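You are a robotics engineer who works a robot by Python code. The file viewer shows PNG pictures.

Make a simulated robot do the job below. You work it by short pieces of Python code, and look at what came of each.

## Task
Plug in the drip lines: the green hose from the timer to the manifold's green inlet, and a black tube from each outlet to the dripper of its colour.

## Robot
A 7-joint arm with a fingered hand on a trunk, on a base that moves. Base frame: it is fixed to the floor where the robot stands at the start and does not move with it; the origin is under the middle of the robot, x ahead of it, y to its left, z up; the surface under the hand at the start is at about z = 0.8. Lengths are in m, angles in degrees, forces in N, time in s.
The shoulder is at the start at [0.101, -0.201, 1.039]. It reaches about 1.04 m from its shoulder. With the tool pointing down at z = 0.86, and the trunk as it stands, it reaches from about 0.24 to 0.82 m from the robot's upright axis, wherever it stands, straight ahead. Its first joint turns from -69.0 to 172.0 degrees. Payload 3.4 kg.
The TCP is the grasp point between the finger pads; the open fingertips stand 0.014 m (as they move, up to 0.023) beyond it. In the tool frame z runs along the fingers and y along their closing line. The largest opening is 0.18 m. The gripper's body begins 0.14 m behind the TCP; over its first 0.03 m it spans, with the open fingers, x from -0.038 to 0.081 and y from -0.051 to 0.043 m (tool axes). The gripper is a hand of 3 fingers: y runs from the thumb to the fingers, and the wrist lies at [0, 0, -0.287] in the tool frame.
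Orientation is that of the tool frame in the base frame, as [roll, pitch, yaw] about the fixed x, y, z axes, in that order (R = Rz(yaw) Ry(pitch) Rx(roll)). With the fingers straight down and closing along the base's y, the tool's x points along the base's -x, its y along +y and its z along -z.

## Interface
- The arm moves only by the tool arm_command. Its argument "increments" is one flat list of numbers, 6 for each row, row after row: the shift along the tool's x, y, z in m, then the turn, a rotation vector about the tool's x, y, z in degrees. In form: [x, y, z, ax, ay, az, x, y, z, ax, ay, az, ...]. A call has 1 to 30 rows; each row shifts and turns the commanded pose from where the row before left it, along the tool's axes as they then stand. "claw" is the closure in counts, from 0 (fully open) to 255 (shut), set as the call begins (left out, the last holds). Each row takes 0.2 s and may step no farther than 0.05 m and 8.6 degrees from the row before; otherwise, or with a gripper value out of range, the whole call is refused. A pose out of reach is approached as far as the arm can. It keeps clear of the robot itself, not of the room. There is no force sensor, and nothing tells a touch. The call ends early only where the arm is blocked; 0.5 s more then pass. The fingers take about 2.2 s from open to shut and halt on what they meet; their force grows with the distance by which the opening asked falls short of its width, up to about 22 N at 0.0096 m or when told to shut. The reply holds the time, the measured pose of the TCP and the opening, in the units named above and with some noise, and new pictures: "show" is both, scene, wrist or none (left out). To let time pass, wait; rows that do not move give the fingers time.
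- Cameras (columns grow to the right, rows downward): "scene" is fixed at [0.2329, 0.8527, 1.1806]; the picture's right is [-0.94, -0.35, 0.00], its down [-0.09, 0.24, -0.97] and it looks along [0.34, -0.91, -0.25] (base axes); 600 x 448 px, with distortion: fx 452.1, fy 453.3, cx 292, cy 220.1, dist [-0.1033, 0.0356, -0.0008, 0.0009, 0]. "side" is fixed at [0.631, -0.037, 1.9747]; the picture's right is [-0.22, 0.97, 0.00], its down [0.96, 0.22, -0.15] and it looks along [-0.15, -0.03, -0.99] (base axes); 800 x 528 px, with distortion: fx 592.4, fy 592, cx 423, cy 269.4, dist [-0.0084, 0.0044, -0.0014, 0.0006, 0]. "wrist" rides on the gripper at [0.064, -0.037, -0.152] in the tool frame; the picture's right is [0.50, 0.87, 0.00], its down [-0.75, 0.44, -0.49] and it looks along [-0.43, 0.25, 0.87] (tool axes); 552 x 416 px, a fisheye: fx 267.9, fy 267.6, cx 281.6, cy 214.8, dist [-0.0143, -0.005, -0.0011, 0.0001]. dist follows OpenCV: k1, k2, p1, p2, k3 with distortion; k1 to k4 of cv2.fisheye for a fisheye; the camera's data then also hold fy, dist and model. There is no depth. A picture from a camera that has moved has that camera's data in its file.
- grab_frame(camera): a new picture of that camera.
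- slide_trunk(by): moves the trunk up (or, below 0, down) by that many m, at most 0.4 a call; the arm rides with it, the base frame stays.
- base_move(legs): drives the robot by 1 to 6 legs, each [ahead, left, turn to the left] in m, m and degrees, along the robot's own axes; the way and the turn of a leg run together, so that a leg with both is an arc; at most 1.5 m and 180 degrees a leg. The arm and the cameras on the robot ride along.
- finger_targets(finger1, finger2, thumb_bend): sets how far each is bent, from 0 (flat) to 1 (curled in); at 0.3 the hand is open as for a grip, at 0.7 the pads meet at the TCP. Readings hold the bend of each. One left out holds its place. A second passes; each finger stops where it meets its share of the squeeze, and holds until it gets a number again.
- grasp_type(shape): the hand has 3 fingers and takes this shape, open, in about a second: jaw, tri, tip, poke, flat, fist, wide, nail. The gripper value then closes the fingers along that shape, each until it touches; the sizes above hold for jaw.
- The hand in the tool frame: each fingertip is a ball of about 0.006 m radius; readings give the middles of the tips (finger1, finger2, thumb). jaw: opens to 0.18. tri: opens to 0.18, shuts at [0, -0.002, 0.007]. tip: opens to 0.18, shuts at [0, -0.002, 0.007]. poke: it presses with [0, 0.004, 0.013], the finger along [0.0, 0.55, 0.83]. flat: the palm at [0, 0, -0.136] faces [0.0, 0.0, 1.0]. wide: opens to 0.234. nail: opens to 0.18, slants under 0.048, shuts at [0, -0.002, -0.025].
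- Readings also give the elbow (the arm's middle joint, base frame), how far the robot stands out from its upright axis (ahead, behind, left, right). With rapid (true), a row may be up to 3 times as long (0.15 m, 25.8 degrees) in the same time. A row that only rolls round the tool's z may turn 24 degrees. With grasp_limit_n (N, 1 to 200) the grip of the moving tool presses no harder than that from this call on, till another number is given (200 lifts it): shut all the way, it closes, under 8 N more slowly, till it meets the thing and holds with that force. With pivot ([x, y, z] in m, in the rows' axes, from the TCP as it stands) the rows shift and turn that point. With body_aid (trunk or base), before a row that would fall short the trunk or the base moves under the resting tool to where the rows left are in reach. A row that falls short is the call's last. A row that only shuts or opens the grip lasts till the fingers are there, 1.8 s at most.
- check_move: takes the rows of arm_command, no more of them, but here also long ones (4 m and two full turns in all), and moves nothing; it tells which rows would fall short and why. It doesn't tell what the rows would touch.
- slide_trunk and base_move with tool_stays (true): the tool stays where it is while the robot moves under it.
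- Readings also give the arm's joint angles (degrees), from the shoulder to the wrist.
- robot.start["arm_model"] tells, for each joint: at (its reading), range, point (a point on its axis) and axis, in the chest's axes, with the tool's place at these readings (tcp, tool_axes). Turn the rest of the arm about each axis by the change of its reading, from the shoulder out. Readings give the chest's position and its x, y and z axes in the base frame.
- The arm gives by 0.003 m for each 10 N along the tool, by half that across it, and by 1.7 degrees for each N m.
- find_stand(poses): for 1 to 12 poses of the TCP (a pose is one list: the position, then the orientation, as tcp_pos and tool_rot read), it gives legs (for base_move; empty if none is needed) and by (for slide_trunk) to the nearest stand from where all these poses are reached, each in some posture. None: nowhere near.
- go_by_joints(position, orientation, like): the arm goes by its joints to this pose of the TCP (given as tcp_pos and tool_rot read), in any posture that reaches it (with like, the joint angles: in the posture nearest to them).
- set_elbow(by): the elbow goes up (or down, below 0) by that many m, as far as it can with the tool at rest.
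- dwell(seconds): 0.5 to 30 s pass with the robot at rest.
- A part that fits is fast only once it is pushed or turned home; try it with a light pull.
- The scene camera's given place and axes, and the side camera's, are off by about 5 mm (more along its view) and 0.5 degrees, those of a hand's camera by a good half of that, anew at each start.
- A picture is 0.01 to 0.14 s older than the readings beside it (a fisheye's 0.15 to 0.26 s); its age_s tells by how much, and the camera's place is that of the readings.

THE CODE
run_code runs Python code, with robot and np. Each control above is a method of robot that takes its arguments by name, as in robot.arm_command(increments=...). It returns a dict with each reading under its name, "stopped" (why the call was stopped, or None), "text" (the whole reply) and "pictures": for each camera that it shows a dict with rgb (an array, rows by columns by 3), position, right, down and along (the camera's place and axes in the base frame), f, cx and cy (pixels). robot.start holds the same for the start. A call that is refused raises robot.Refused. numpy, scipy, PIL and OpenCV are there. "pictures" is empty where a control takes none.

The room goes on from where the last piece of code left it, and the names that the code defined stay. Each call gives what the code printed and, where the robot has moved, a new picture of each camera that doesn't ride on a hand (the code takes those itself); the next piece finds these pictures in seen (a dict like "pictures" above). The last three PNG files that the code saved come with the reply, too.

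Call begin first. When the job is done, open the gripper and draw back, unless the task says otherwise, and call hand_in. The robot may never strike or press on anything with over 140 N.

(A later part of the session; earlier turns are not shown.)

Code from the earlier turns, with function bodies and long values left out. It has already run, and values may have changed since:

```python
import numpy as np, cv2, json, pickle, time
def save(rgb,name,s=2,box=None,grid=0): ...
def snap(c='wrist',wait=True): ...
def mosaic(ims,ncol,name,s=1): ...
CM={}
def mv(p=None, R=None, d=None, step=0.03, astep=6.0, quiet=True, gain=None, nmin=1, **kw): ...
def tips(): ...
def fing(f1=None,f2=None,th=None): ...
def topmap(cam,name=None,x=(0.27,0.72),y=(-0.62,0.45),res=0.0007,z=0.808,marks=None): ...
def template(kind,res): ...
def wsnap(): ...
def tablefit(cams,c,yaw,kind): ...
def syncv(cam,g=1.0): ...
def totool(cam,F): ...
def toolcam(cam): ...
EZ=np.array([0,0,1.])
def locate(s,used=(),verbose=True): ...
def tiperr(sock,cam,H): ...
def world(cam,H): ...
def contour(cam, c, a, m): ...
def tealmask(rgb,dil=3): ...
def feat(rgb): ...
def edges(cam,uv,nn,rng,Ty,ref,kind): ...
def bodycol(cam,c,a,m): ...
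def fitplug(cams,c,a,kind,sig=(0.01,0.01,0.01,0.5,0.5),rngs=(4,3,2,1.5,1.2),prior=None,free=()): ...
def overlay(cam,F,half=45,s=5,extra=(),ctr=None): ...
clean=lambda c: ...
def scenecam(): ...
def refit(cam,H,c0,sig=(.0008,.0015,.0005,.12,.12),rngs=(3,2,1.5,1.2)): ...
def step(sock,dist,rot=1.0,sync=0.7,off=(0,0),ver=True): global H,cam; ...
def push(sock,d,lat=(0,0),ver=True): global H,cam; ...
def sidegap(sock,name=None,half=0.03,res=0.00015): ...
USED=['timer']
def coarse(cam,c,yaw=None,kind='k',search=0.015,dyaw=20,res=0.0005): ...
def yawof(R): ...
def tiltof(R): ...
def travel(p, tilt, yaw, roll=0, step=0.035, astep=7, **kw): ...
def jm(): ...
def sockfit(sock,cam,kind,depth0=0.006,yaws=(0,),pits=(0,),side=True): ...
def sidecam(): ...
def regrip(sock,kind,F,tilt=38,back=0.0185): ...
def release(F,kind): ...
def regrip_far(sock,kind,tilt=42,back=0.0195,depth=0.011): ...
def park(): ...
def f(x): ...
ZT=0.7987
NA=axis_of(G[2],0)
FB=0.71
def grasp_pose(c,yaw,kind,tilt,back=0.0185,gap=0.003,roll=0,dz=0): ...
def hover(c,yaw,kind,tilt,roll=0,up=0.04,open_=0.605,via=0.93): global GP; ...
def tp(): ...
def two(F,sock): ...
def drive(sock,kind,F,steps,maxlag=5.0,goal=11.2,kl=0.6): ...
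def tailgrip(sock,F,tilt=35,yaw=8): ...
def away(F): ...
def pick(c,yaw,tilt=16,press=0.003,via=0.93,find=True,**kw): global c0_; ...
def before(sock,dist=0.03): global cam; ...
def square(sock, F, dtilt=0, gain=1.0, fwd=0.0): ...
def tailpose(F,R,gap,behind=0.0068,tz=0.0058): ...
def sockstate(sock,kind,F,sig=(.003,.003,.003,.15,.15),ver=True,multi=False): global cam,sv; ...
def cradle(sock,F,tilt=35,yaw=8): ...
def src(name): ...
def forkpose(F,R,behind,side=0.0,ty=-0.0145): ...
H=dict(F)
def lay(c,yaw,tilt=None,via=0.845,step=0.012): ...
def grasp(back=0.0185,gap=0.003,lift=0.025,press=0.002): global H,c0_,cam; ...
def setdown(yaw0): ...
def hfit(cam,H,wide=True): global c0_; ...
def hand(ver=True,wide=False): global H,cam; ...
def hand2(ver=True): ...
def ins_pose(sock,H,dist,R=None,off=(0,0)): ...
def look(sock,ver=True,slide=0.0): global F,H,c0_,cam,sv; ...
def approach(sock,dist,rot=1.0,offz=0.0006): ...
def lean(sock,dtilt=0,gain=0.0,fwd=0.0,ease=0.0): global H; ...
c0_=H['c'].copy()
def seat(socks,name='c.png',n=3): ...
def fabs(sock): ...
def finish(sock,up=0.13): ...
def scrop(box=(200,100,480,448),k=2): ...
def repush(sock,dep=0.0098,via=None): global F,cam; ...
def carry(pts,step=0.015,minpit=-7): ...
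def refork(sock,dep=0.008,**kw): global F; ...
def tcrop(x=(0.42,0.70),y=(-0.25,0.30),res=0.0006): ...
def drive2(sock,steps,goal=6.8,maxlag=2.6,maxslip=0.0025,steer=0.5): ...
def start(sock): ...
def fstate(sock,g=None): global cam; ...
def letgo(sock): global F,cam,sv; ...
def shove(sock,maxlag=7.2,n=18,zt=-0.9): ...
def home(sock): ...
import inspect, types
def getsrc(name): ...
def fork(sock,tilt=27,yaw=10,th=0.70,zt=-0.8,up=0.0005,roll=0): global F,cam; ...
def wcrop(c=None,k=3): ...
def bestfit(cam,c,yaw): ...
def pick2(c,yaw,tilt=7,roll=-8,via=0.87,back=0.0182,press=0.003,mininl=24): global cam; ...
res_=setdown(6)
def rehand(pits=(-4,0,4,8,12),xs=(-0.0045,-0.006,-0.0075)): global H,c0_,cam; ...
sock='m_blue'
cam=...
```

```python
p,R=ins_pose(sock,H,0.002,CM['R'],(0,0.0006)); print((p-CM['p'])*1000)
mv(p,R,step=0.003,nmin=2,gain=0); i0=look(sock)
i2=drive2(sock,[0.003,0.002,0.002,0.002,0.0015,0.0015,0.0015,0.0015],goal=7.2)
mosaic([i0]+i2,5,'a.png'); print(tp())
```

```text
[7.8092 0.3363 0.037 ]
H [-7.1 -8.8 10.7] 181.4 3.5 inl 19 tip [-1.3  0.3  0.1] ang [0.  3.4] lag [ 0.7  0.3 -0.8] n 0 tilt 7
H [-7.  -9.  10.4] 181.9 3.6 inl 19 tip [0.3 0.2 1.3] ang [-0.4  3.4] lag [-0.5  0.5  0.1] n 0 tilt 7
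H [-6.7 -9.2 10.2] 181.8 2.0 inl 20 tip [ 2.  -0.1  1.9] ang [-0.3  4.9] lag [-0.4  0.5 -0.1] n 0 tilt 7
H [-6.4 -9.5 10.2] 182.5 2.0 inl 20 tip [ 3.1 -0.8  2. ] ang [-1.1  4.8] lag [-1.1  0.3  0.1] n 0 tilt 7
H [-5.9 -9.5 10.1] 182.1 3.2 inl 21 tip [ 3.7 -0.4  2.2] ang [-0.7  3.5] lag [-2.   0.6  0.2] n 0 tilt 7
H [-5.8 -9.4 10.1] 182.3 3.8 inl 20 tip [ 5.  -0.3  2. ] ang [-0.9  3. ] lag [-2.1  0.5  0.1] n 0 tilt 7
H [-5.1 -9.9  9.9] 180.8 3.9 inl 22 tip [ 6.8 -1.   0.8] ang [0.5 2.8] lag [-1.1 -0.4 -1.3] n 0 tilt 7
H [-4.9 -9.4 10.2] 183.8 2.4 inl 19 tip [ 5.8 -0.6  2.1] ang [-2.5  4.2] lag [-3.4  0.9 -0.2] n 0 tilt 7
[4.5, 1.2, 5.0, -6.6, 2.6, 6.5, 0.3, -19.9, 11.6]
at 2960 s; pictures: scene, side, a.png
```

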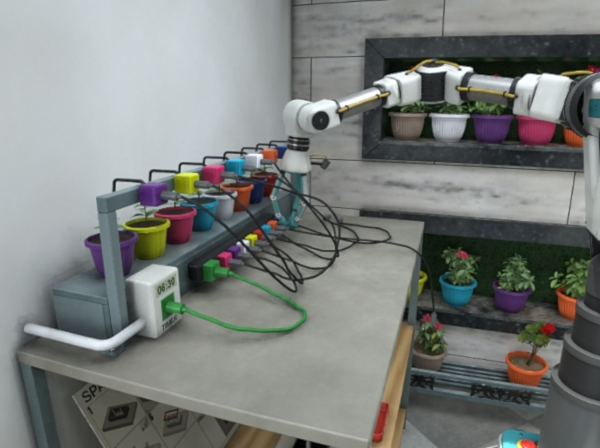

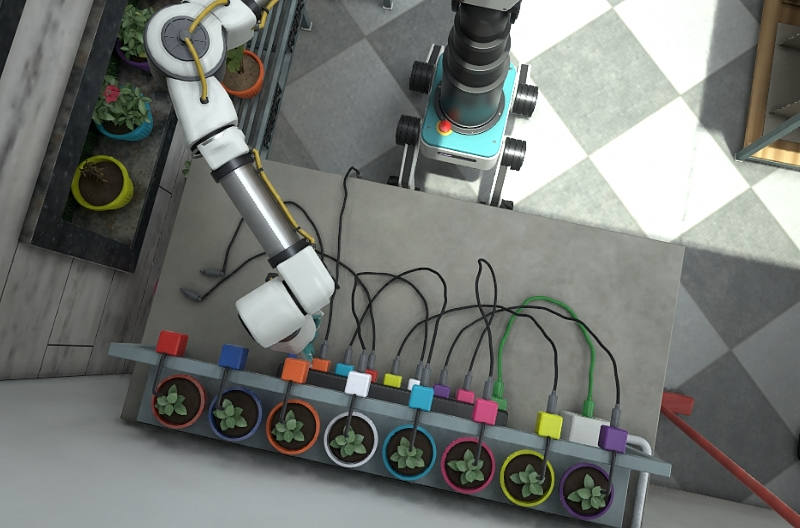

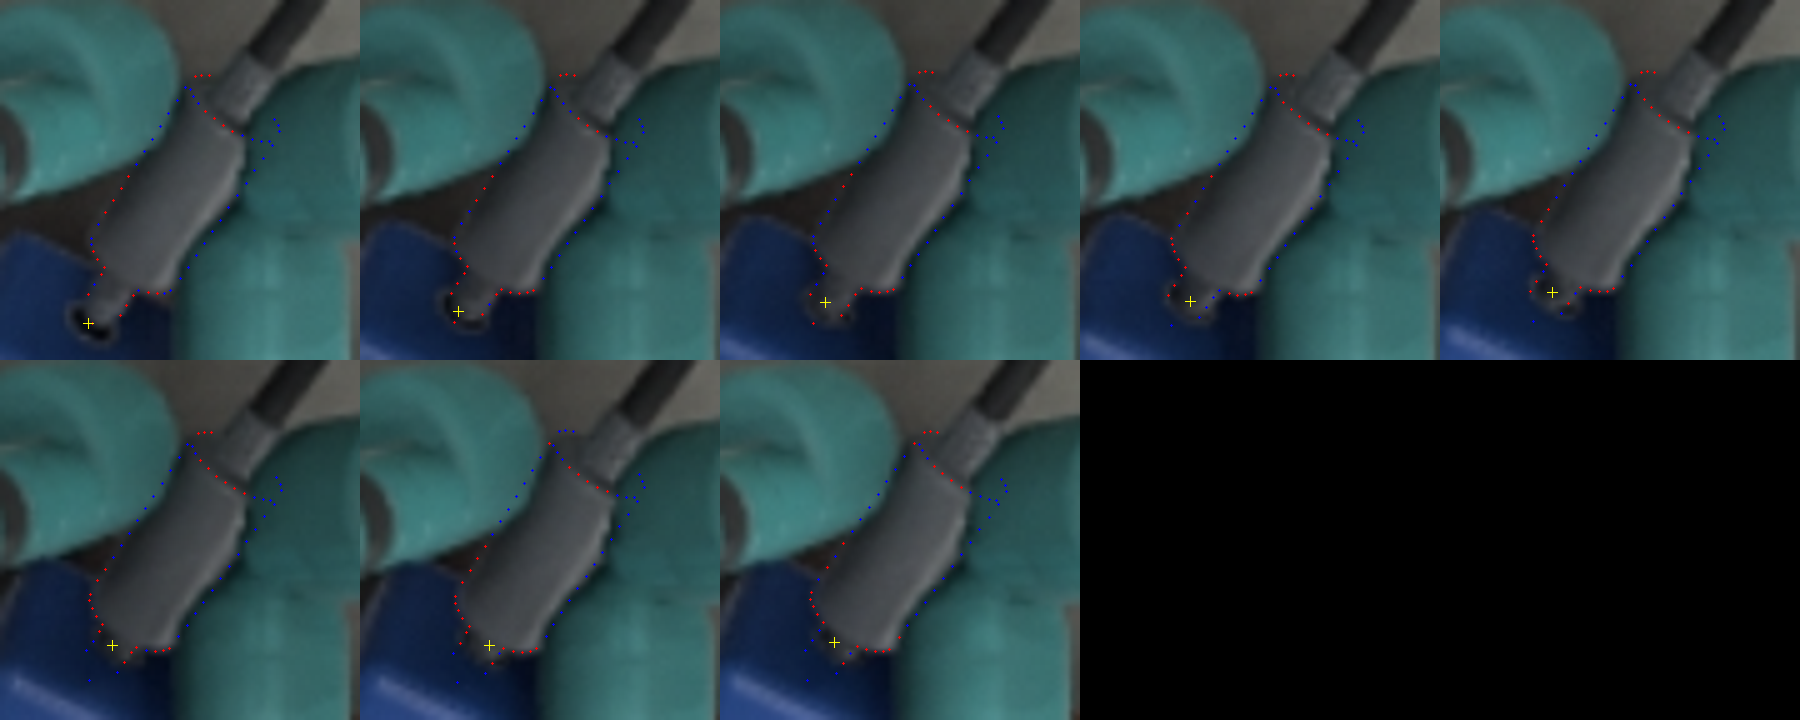

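```python
ims=[look(sock)]
mv(d=NA*0.001+EZ*0.0004,nmin=2,gain=0); ims.append(look(sock,slide=0.001)); ims.append(look(sock))
mosaic(ims,3,'a.png')
i0=letgo(sock); ims=fork(sock); mosaic([i0]+ims,3,'c.png',0.8)
```

```text
H [-4.9 -9.1 10.3] 183.8 2.0 inl 18 tip [ 5.8 -0.3  2.1] ang [-2.5  4.6] lag [-3.4  0.9 -0.2] n 0 tilt 7
H [-4.6 -9.1 10.4] 180.5 2.6 inl 19 tip [6.1 1.2 1.7] ang [0.8 4. ] lag [-3.9  1.  -0.6] n 0 tilt 7
H [-4.6 -9.  10.4] 181.2 2.8 inl 17 tip [6.1 1.2 1.6] ang [0.1 3.8] lag [-3.8  1.1 -0.6] n 0 tilt 7
tip [7.2 0.3 1.7] ang [-0.9  5.5] inl 29 lag [-0.4  0.2  0.6] n 0 fing [[-41, 15, -4], [-25, 12, 4], [-23, -17, 1]]
fork middle [-42.2   3.4  -2.4] half 5.3 lag [-0.2 -0.6 -0.5]
fork middle [-41.2   1.8  -1. ] half 5.3 lag [-0.2 -0.2 -0.3]
at 2979 s; pictures: scene, side, a.png, c.png
```

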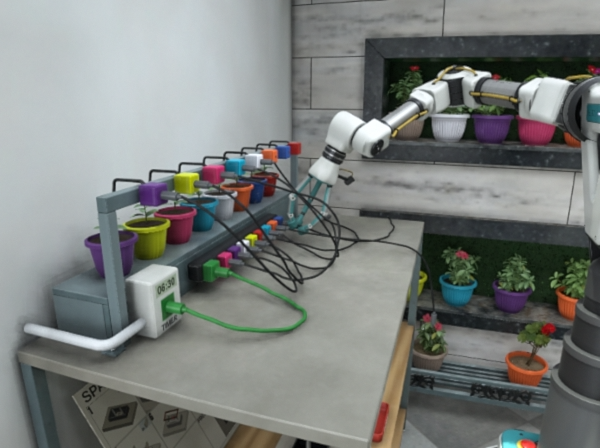

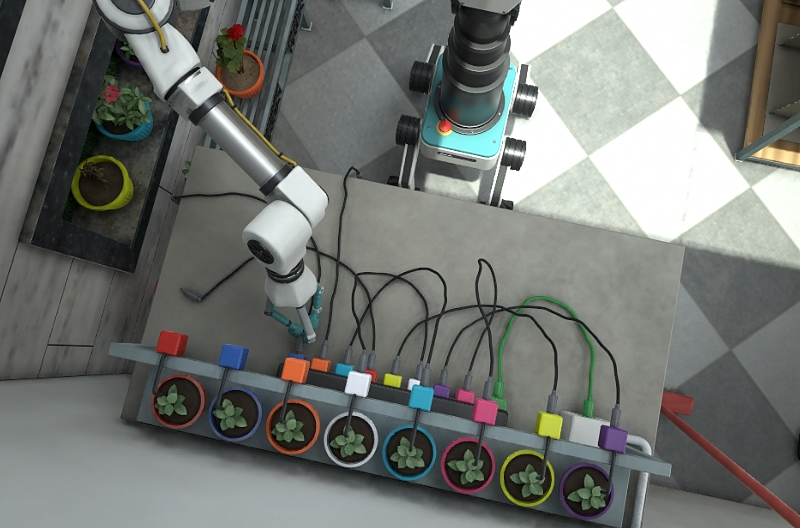

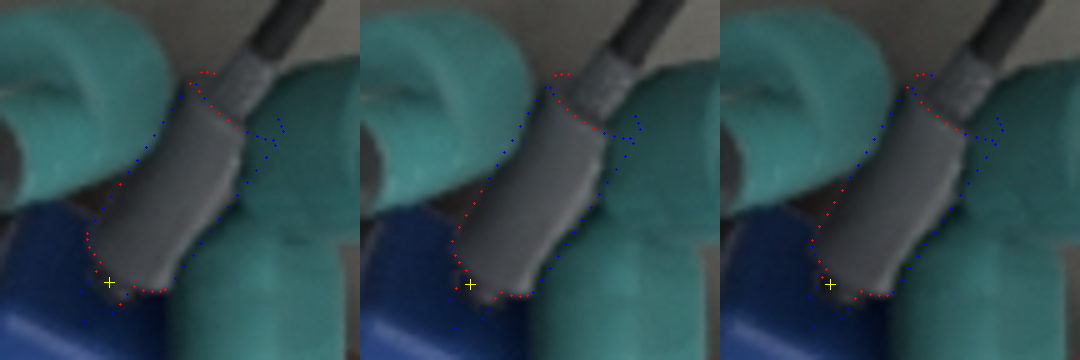

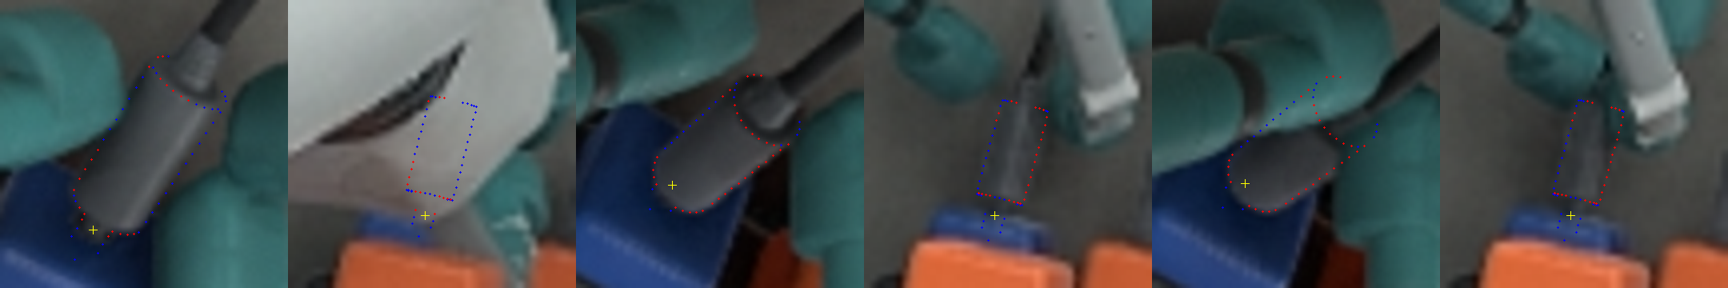

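```python
shove(sock)
```

```text
fork [-42.    0.9  -0.9] half 5.3 front -41.9 thumb -42.2 lag [-2.   0.2 -0.3] n 0
fork [-39.4  -0.2  -2.1] half 4.9 front -40.3 thumb -38.4 lag [-1.5  1.  -1. ] n 0
fork [-39.3   1.1  -2.6] half 5.4 front -39.9 thumb -38.7 lag [-2.7  1.1 -1.9] n 0
fork [-38.6  -0.5  -2.5] half 5.5 front -40.2 thumb -37.1 lag [-3.8  0.3 -0.5] n 0
fork [-37.7  -0.3  -2.5] half 5.4 front -39.3 thumb -36.0 lag [-4.8  0.4 -1.2] n 0
fork [-38.4   1.5  -2.3] half 5.3 front -39.8 thumb -37.1 lag [-6.4  1.  -2.9] n 0
fork [-37.4   1.2  -2.3] half 5.3 front -38.7 thumb -36.0 lag [-6.9  1.2 -2.8] n 0
fork [-37.3   1.6  -2.6] half 5.3 front -38.6 thumb -35.9 lag [-6.8  1.1 -2.1] n 0
fork [-35.2   1.6  -3.4] half 5.3 front -36.5 thumb -33.8 lag [-4.7  0.8 -1.9] n 0
fork [-33.8   1.8  -3. ] half 5.3 front -35.2 thumb -32.5 lag [-5.3  1.5 -1.5] n 0
fork [-33.4   1.6  -3. ] half 5.3 front -34.8 thumb -32.0 lag [-6.4  1.4 -1.5] n 0
at 2994 s; pictures: scene, side, b.png, a.png
```

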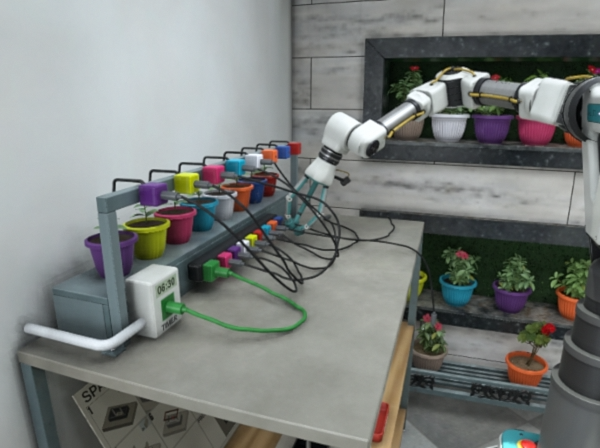

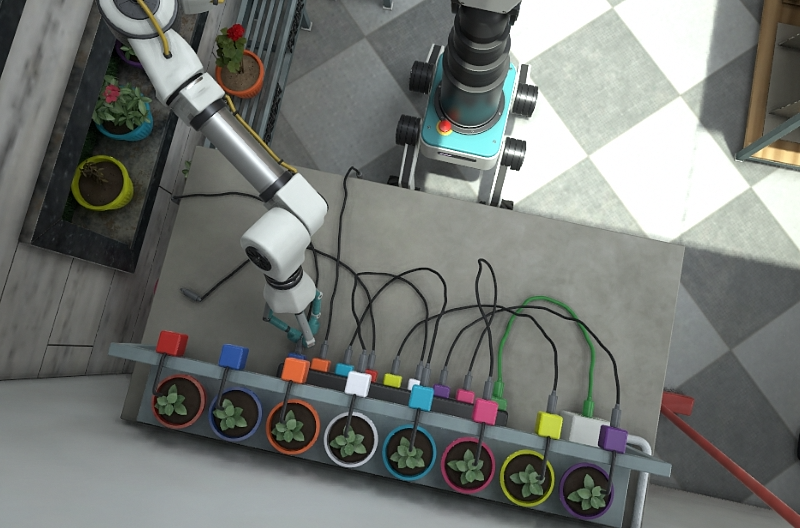

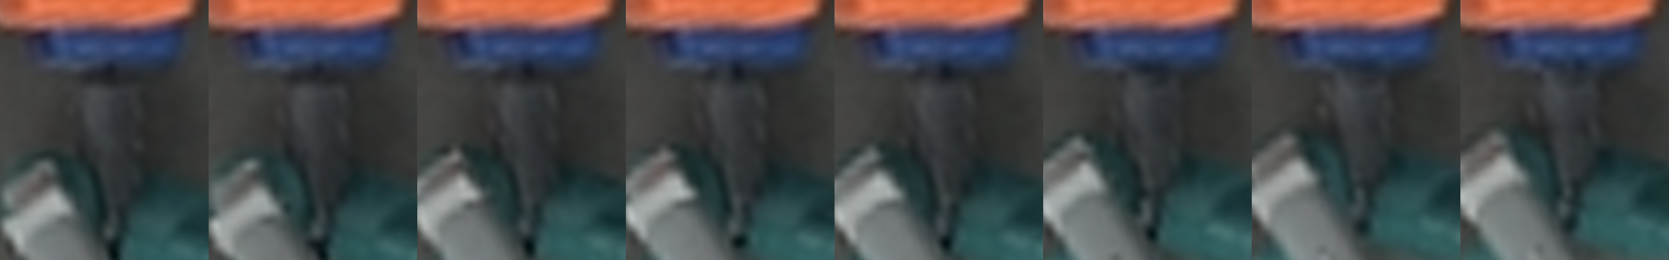

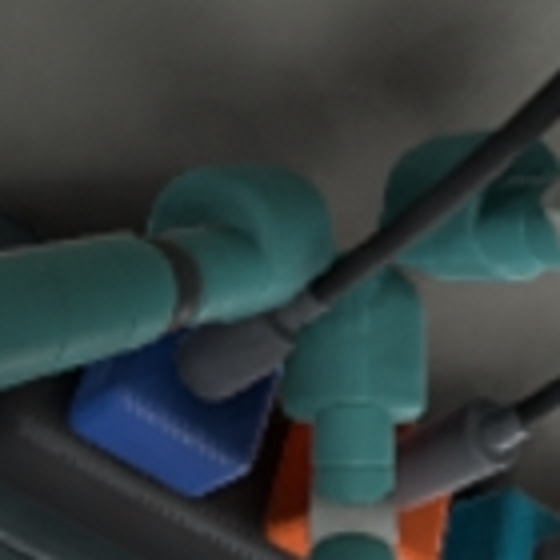

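```python
finish('m_blue')
travel([0.55,-0.31,0.98],15,0); travel([0.40,-0.20,1.15],5,0); travel([0.33,0.10,1.15],5,0)
seat(['m_blue','m_orange','m_cyan','m_red','d_white'],'c.png',3); topmap(sidecam(),'b.png',y=(-0.68,0.1),res=0.0005)
```

```text
m_blue tail end 35.8 (contrast 26)
m_blue tail end 35.8 (contrast 50)
m_orange tail end 35.8 (contrast 52)
m_cyan tail end 35.4 (contrast 58)
m_red tail end 36.3 (contrast 53)
d_white tail end 35.2 (contrast 58)
at 3010 s; pictures: scene, side, c.png, b.png
```

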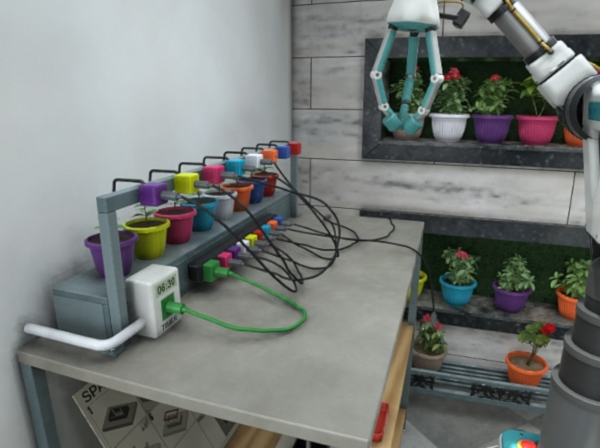

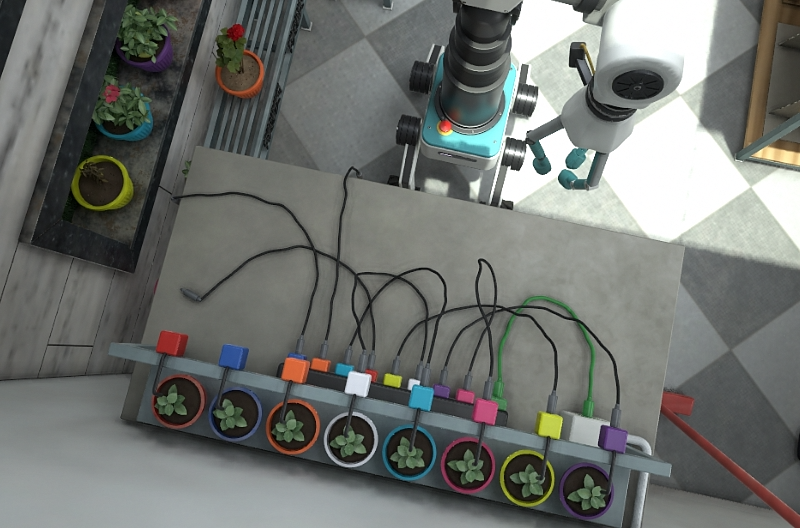

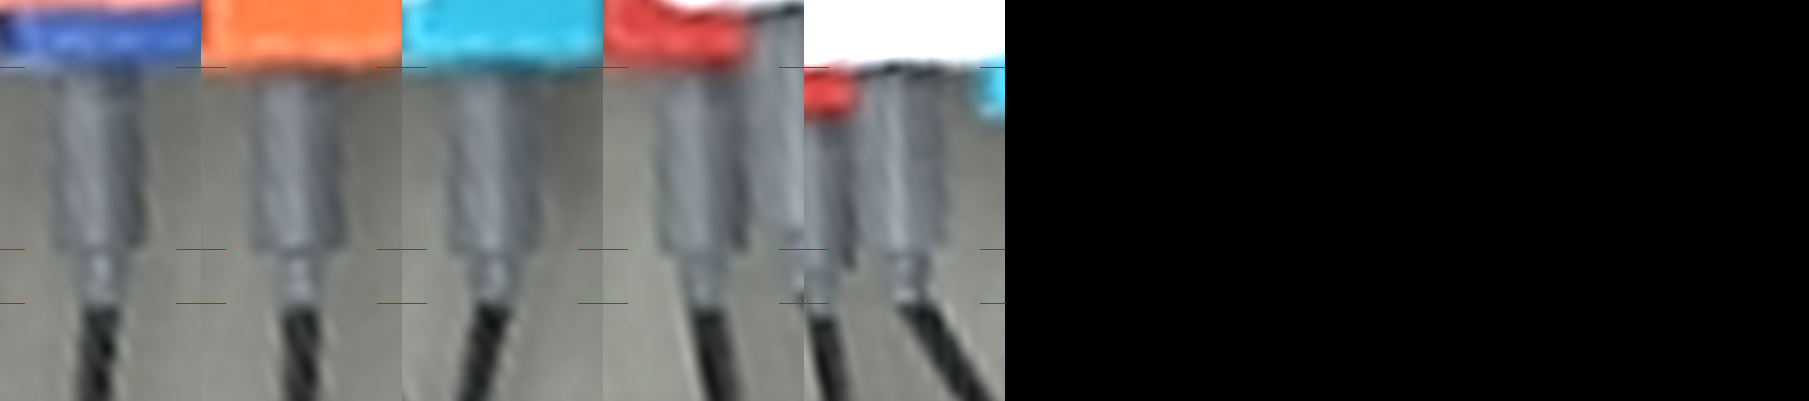

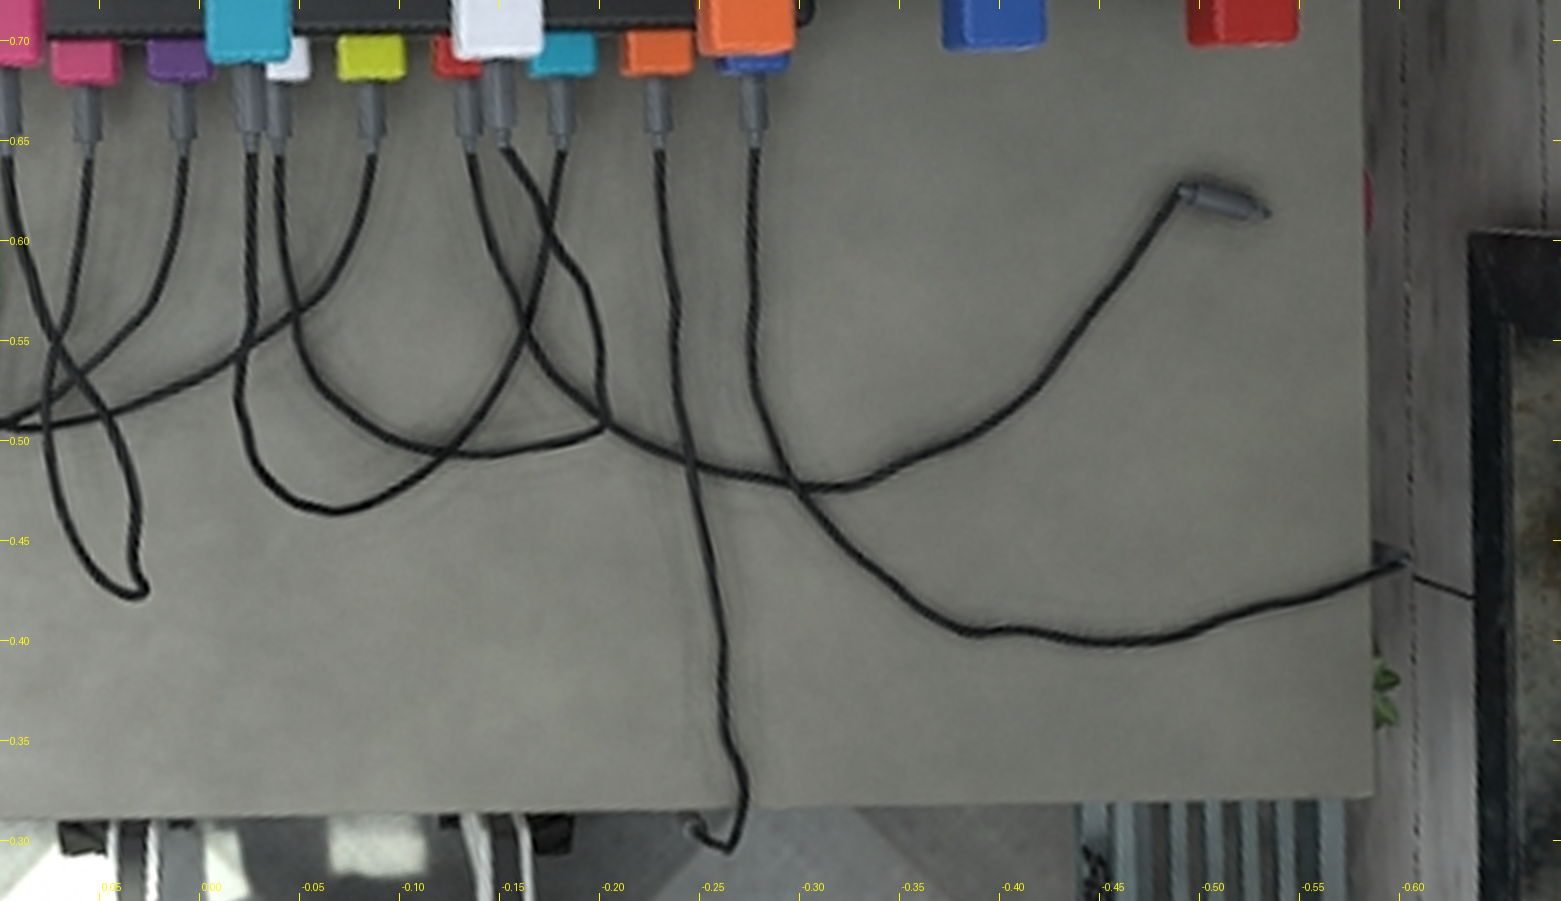

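```python
fing(FB,FB,0.71)
travel([0.40,-0.25,1.12],3,-20); travel([0.452,-0.362,0.95],0,-45)
mv([0.452,-0.362,0.84],step=0.02); c=wsnap(); syncv(c,0.6); mv([0.452,-0.362,ZT+0.0148],step=0.006,gain=0)
ims=[]
u=np.array([-0.76,0.65,0])
for d in (0.025,0.02,0.02):
    mv(d=u*d,step=0.004,gain=0); c=wsnap(); ims.append(c['rgb']); print(((c['tp2']-CM['p'])*1000).round(1))
mosaic(ims,3,'a.png',1.1); save(scrop((300,170,440,290),5),'b.png',1)
```

```text
[ 0.9 -0.4 -0.3]
[0.9 0.4 0.3]
[ 1.4  1.1 -0. ]
at 3030 s; pictures: scene, side, a.png, b.png
```

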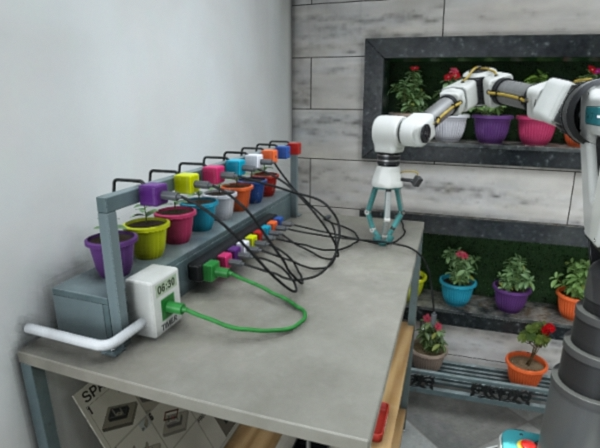

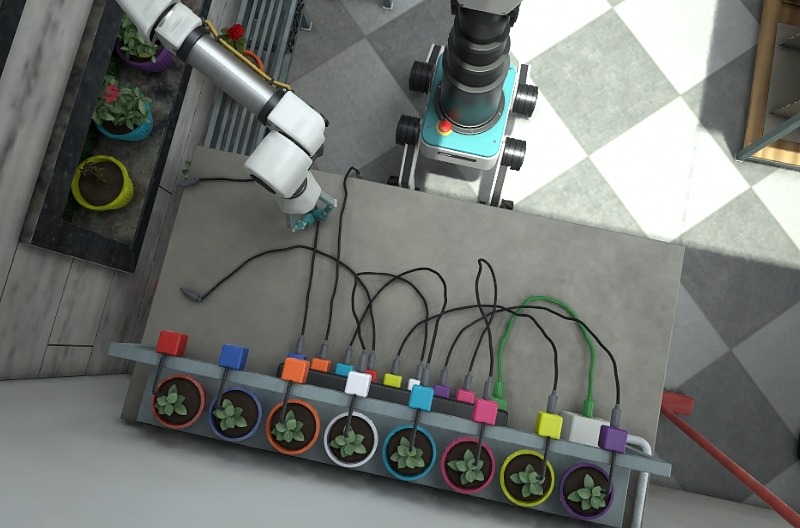

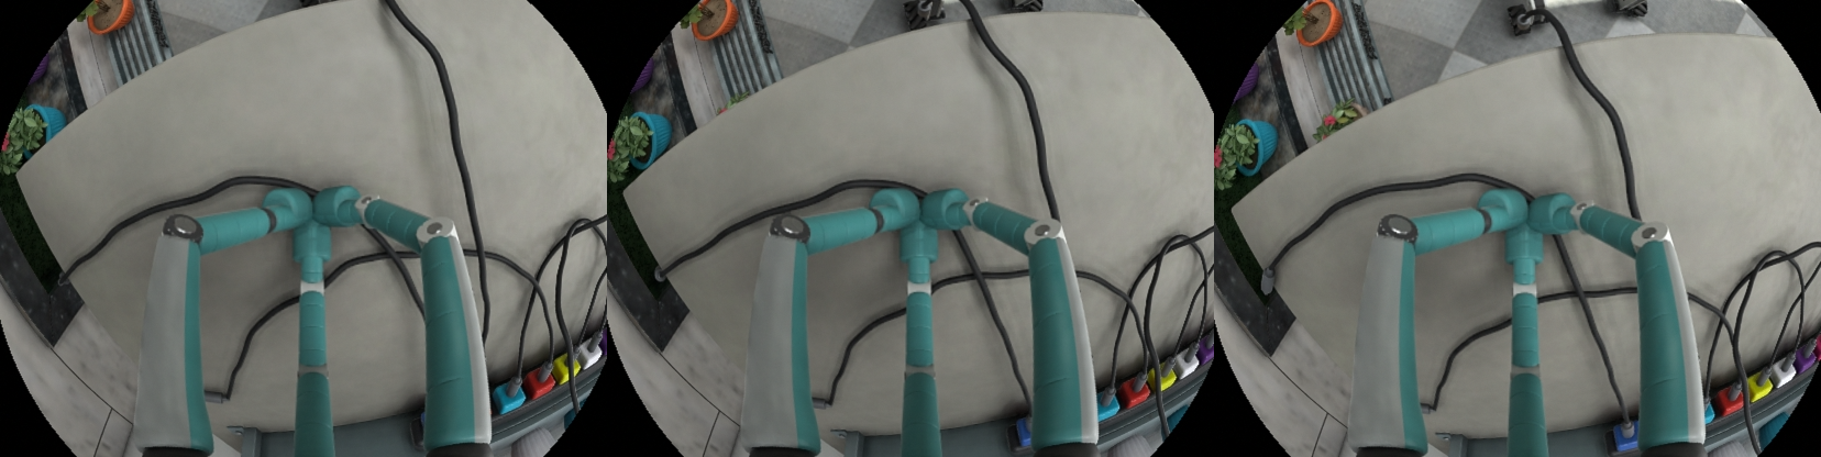

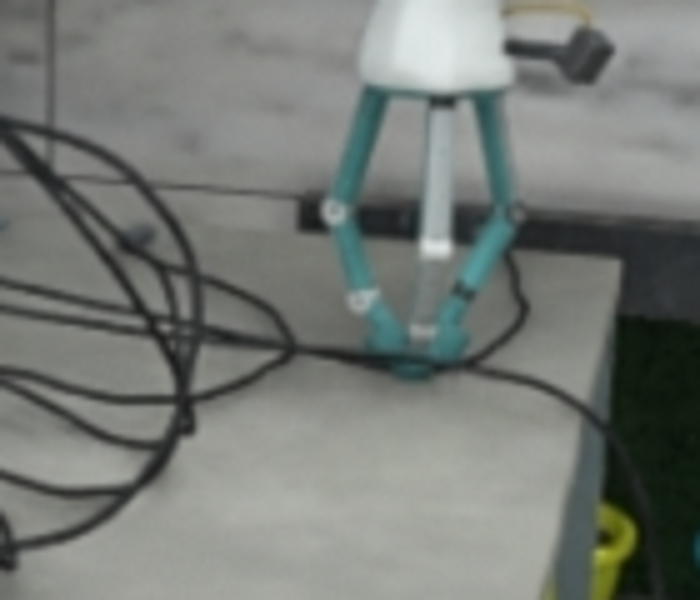

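```python
ims=[]
for d in ([0.0,0.02,0],[0.003,0.02,0]):
    mv(d=d,step=0.004,gain=0); c=wsnap(); ims.append(c['rgb'])
mosaic(ims,2,'a.png',1.2); mosaic([tcrop(x=(0.28,0.70),y=(-0.64,-0.15),res=0.0007)],1,'b.png'); seat(['m_blue','m_orange'],'c.png',2)
```

```text
m_blue tail end 36.1 (contrast 48)
m_orange tail end 35.8 (contrast 51)
at 3037 s; pictures: scene, side, a.png, b.png, c.png
```

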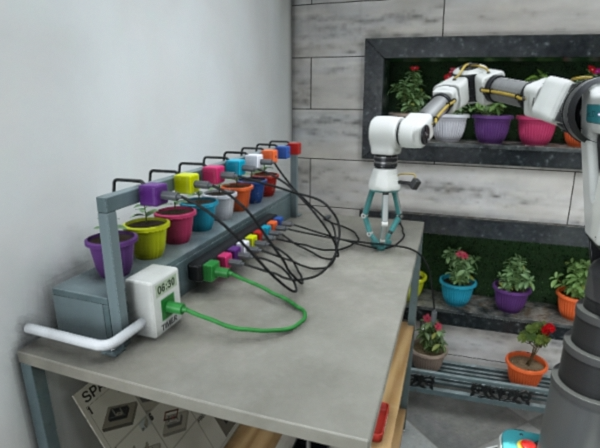

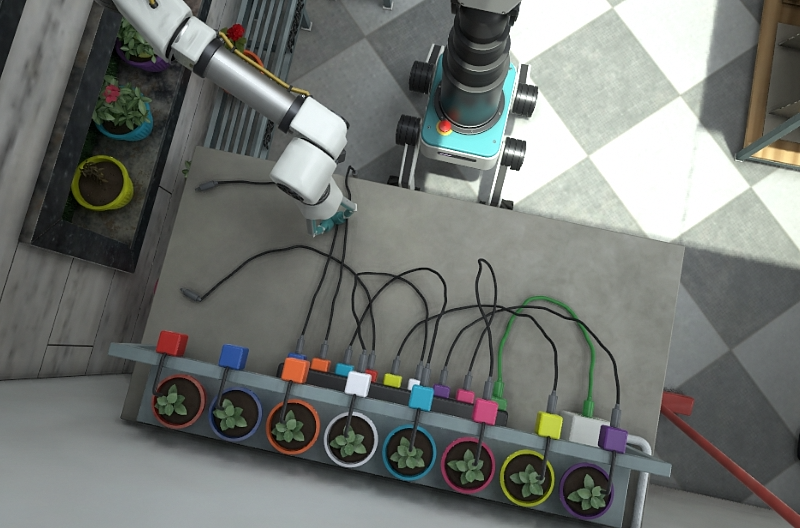

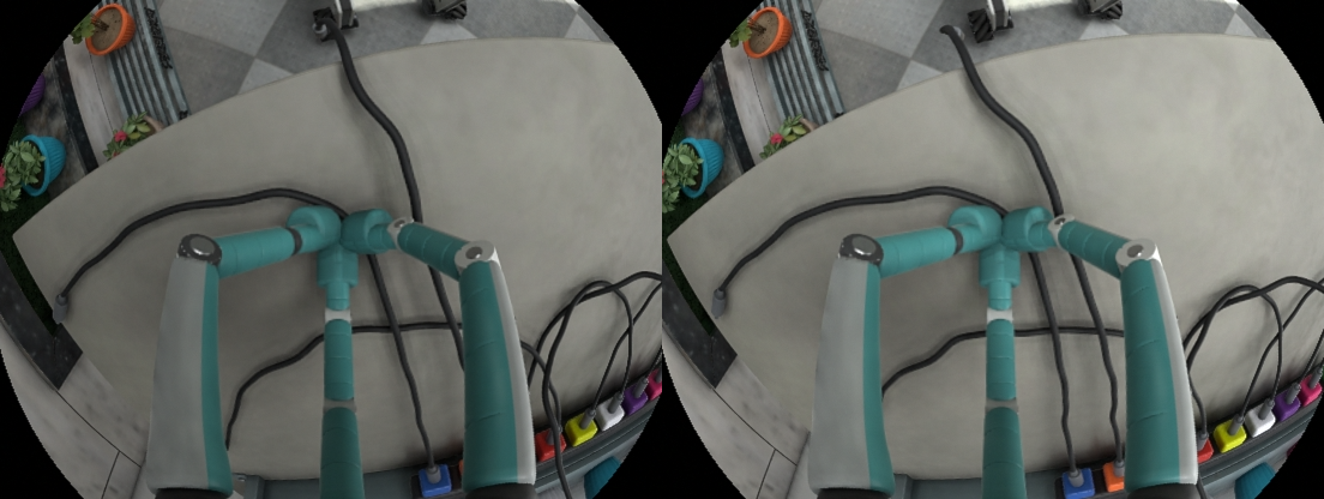

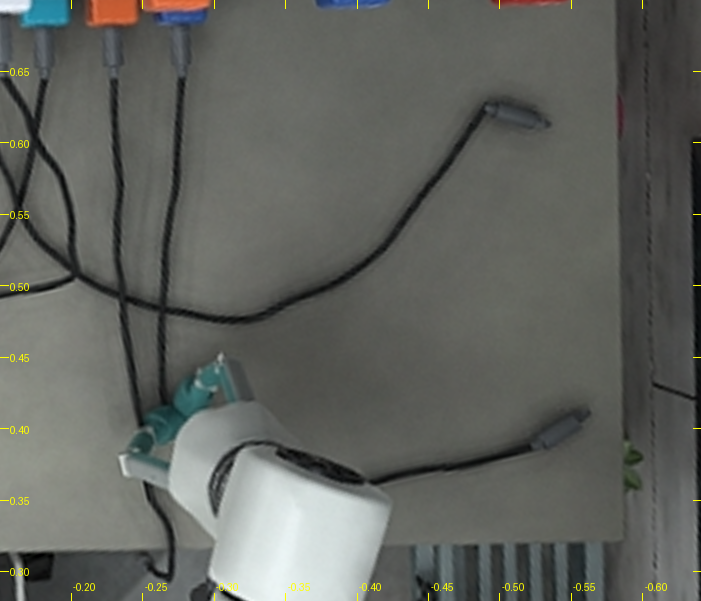

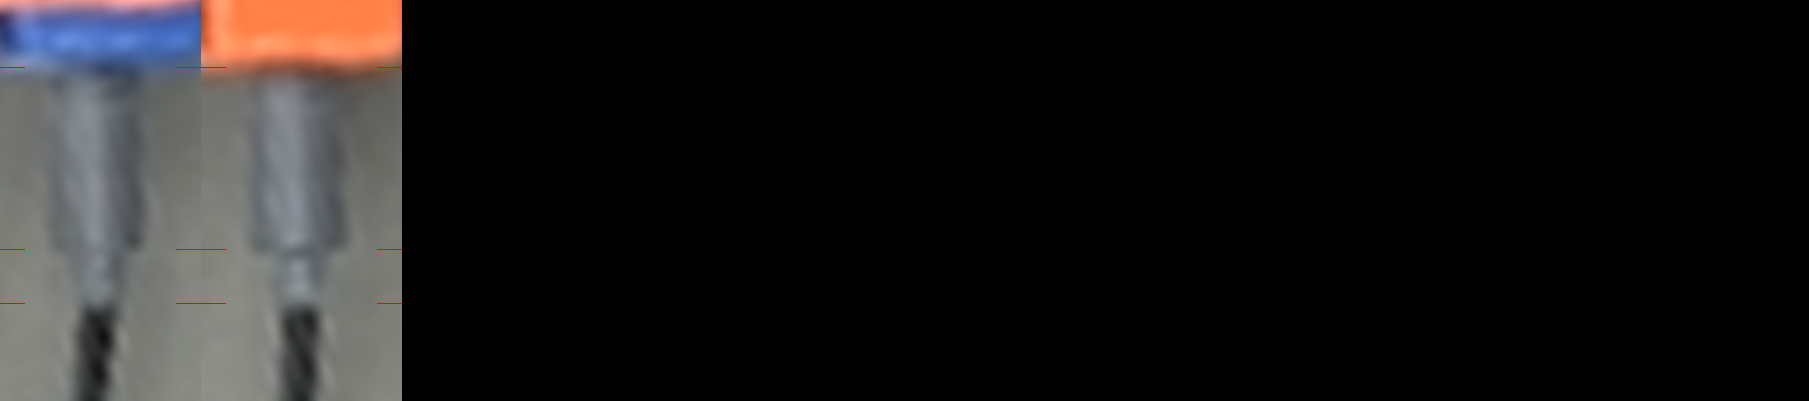

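```python
mv(d=[0.008,-0.006,0.001],step=0.003,gain=0); mv(d=[0.004,-0.004,0.03],step=0.008,gain=0); mv(d=[0.02,-0.01,0.07],step=0.025,gain=0)
sc,c2,y2=coarse(sidecam(),[0.40,-0.542],-58,'k',search=0.025,dyaw=24); print(sc,c2,y2)
mosaic([tcrop(x=(0.28,0.70),y=(-0.64,-0.15),res=0.0007)],1,'b.png')
assert sc>0.05
pick2(c2[:2],y2,via=0.90)
```

```text
0.08343464881181717 [ 0.3855 -0.55    0.8055] -60.0
hover c [ 0.3849 -0.5487  0.8056] yaw -57.2 pit 0.8 sd [0.09 0.12 0.2 ] [0.3 0.4] inl 40
score 0.087 shift [-0.6  1.3  0.1] J (array([ 122.5,   75.5, -125.7,  118.8,   85.6,  -88. ,   11.3]), np.float64(21.299999999999997)) elbow [0.0817, -0.6352, 1.2027]
best c [ 0.3849 -0.5487  0.8056] yaw -57.3 pit 0.8 sd [0.09 0.12 0.2 ] [0.3 0.4] inl 41
down lag [-0.3 -0.5 -0.1]
in tool [ -5.7 -11.   13.4] [-0.994 -0.014  0.113] inl 22 tips [5.3, 1.7, 6.7, -5.8, 1.5, 7.7, 0.5, -28.7, 7.2]
press lag [0.8 0.6 1.3] [4.6, 1.9, 6.4, -6.0, 2.1, 6.2, 0.5, -28.7, 7.2]
closed lag [ 0.5 -0.6  1.2] [3.9, 1.7, 5.4, -4.2, 3.3, 7.1, 0.4, -18.7, 10.0]
closed c [-0.0072 -0.008   0.0114] yaw -180.7 pit 4.4 sd [0.41 0.18 0.84] [0.5 0.7] inl 18
lag [ 0.5 -0.6  1.2] tips [3.9, 1.7, 5.4, -4.2, 3.3, 7.1, 0.4, -18.7, 10.0]
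H [-7.  -7.9 11.4] 180.5 3.7 inl 14 [3.6, 3.6, 5.6, -4.2, 3.3, 7.1, 0.4, -18.7, 10.0] Jm 23
at 3066 s; pictures: scene, side, b.png, a.png
```

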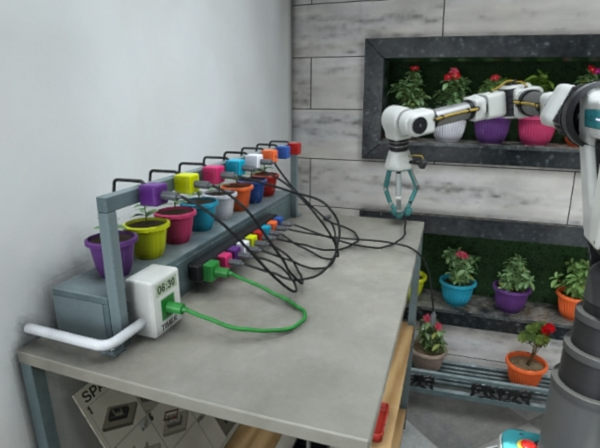

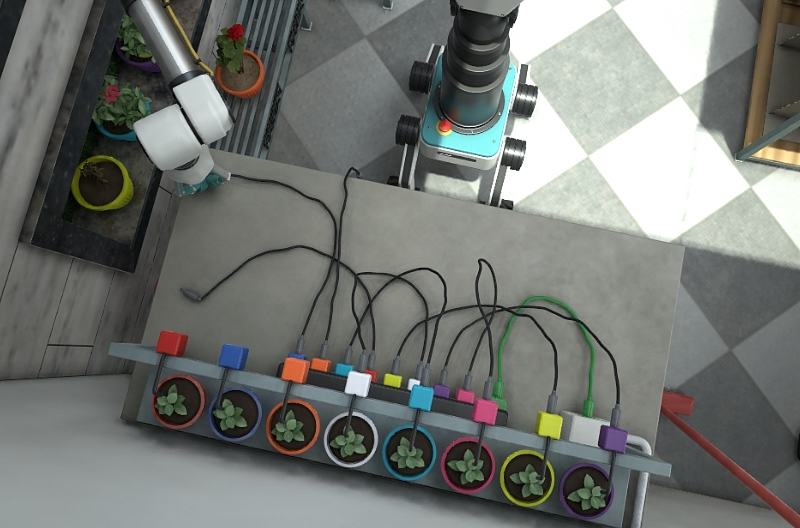

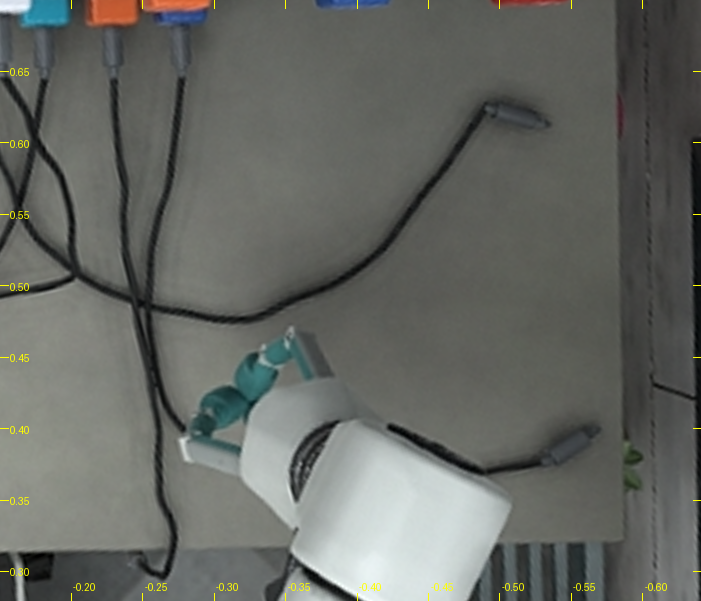

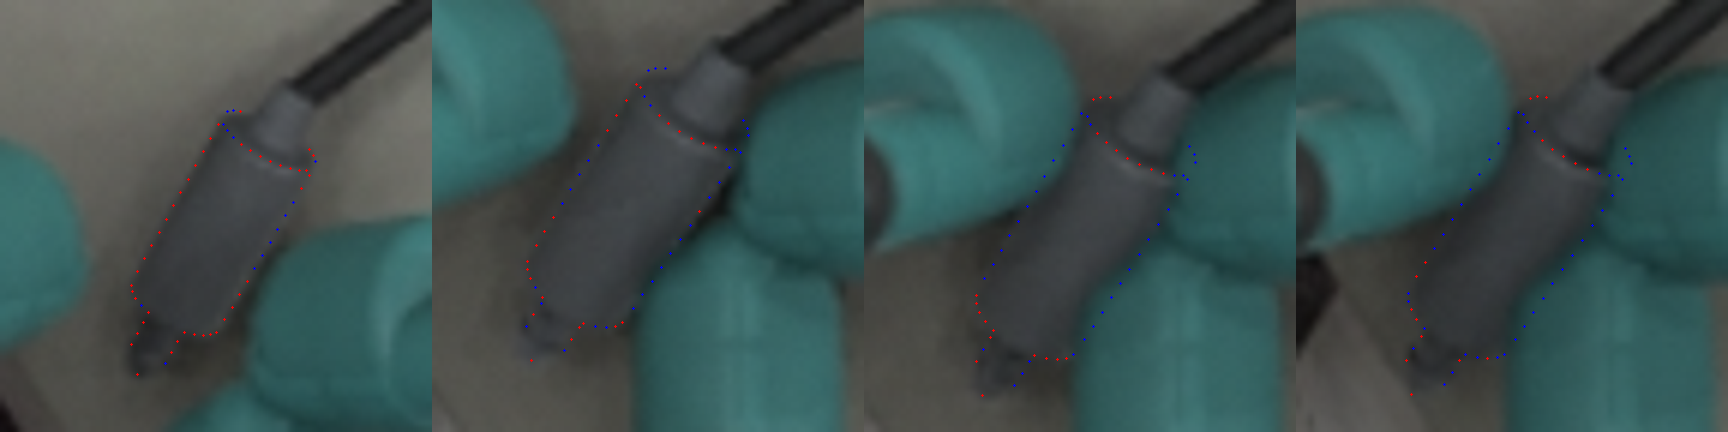

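```python
carry([([0.42,-0.53,0.91],9,-55),([0.47,-0.47,1.0],10,-40),([0.53,-0.39,1.06],8,-18),([0.595,-0.324,1.06],5,0)],step=0.012)
save(scrop((170,100,440,330),3),'b.png',1)
```

```text
H [-7.  -7.9 11.4] 180.6 4.1 inl 21 [3.6, 3.6, 5.6, -4.2, 3.3, 7.1, 0.4, -18.7, 10.0] Jm 22
H [-6.9 -8.  11.5] 180.0 4.5 inl 23 [3.6, 3.6, 5.6, -4.2, 3.3, 7.1, 0.4, -18.7, 10.0] Jm 22
H [-6.7 -7.9 11.6] 179.9 5.9 inl 18 [3.6, 3.6, 5.6, -4.2, 3.3, 7.1, 0.4, -18.7, 10.0] Jm 22
H [-6.7 -7.4 11.3] 181.6 5.5 inl 21 [3.6, 3.6, 5.6, -4.2, 3.3, 7.1, 0.4, -18.7, 10.0] Jm 22
at 3092 s; pictures: scene, side, a.png, b.png
```

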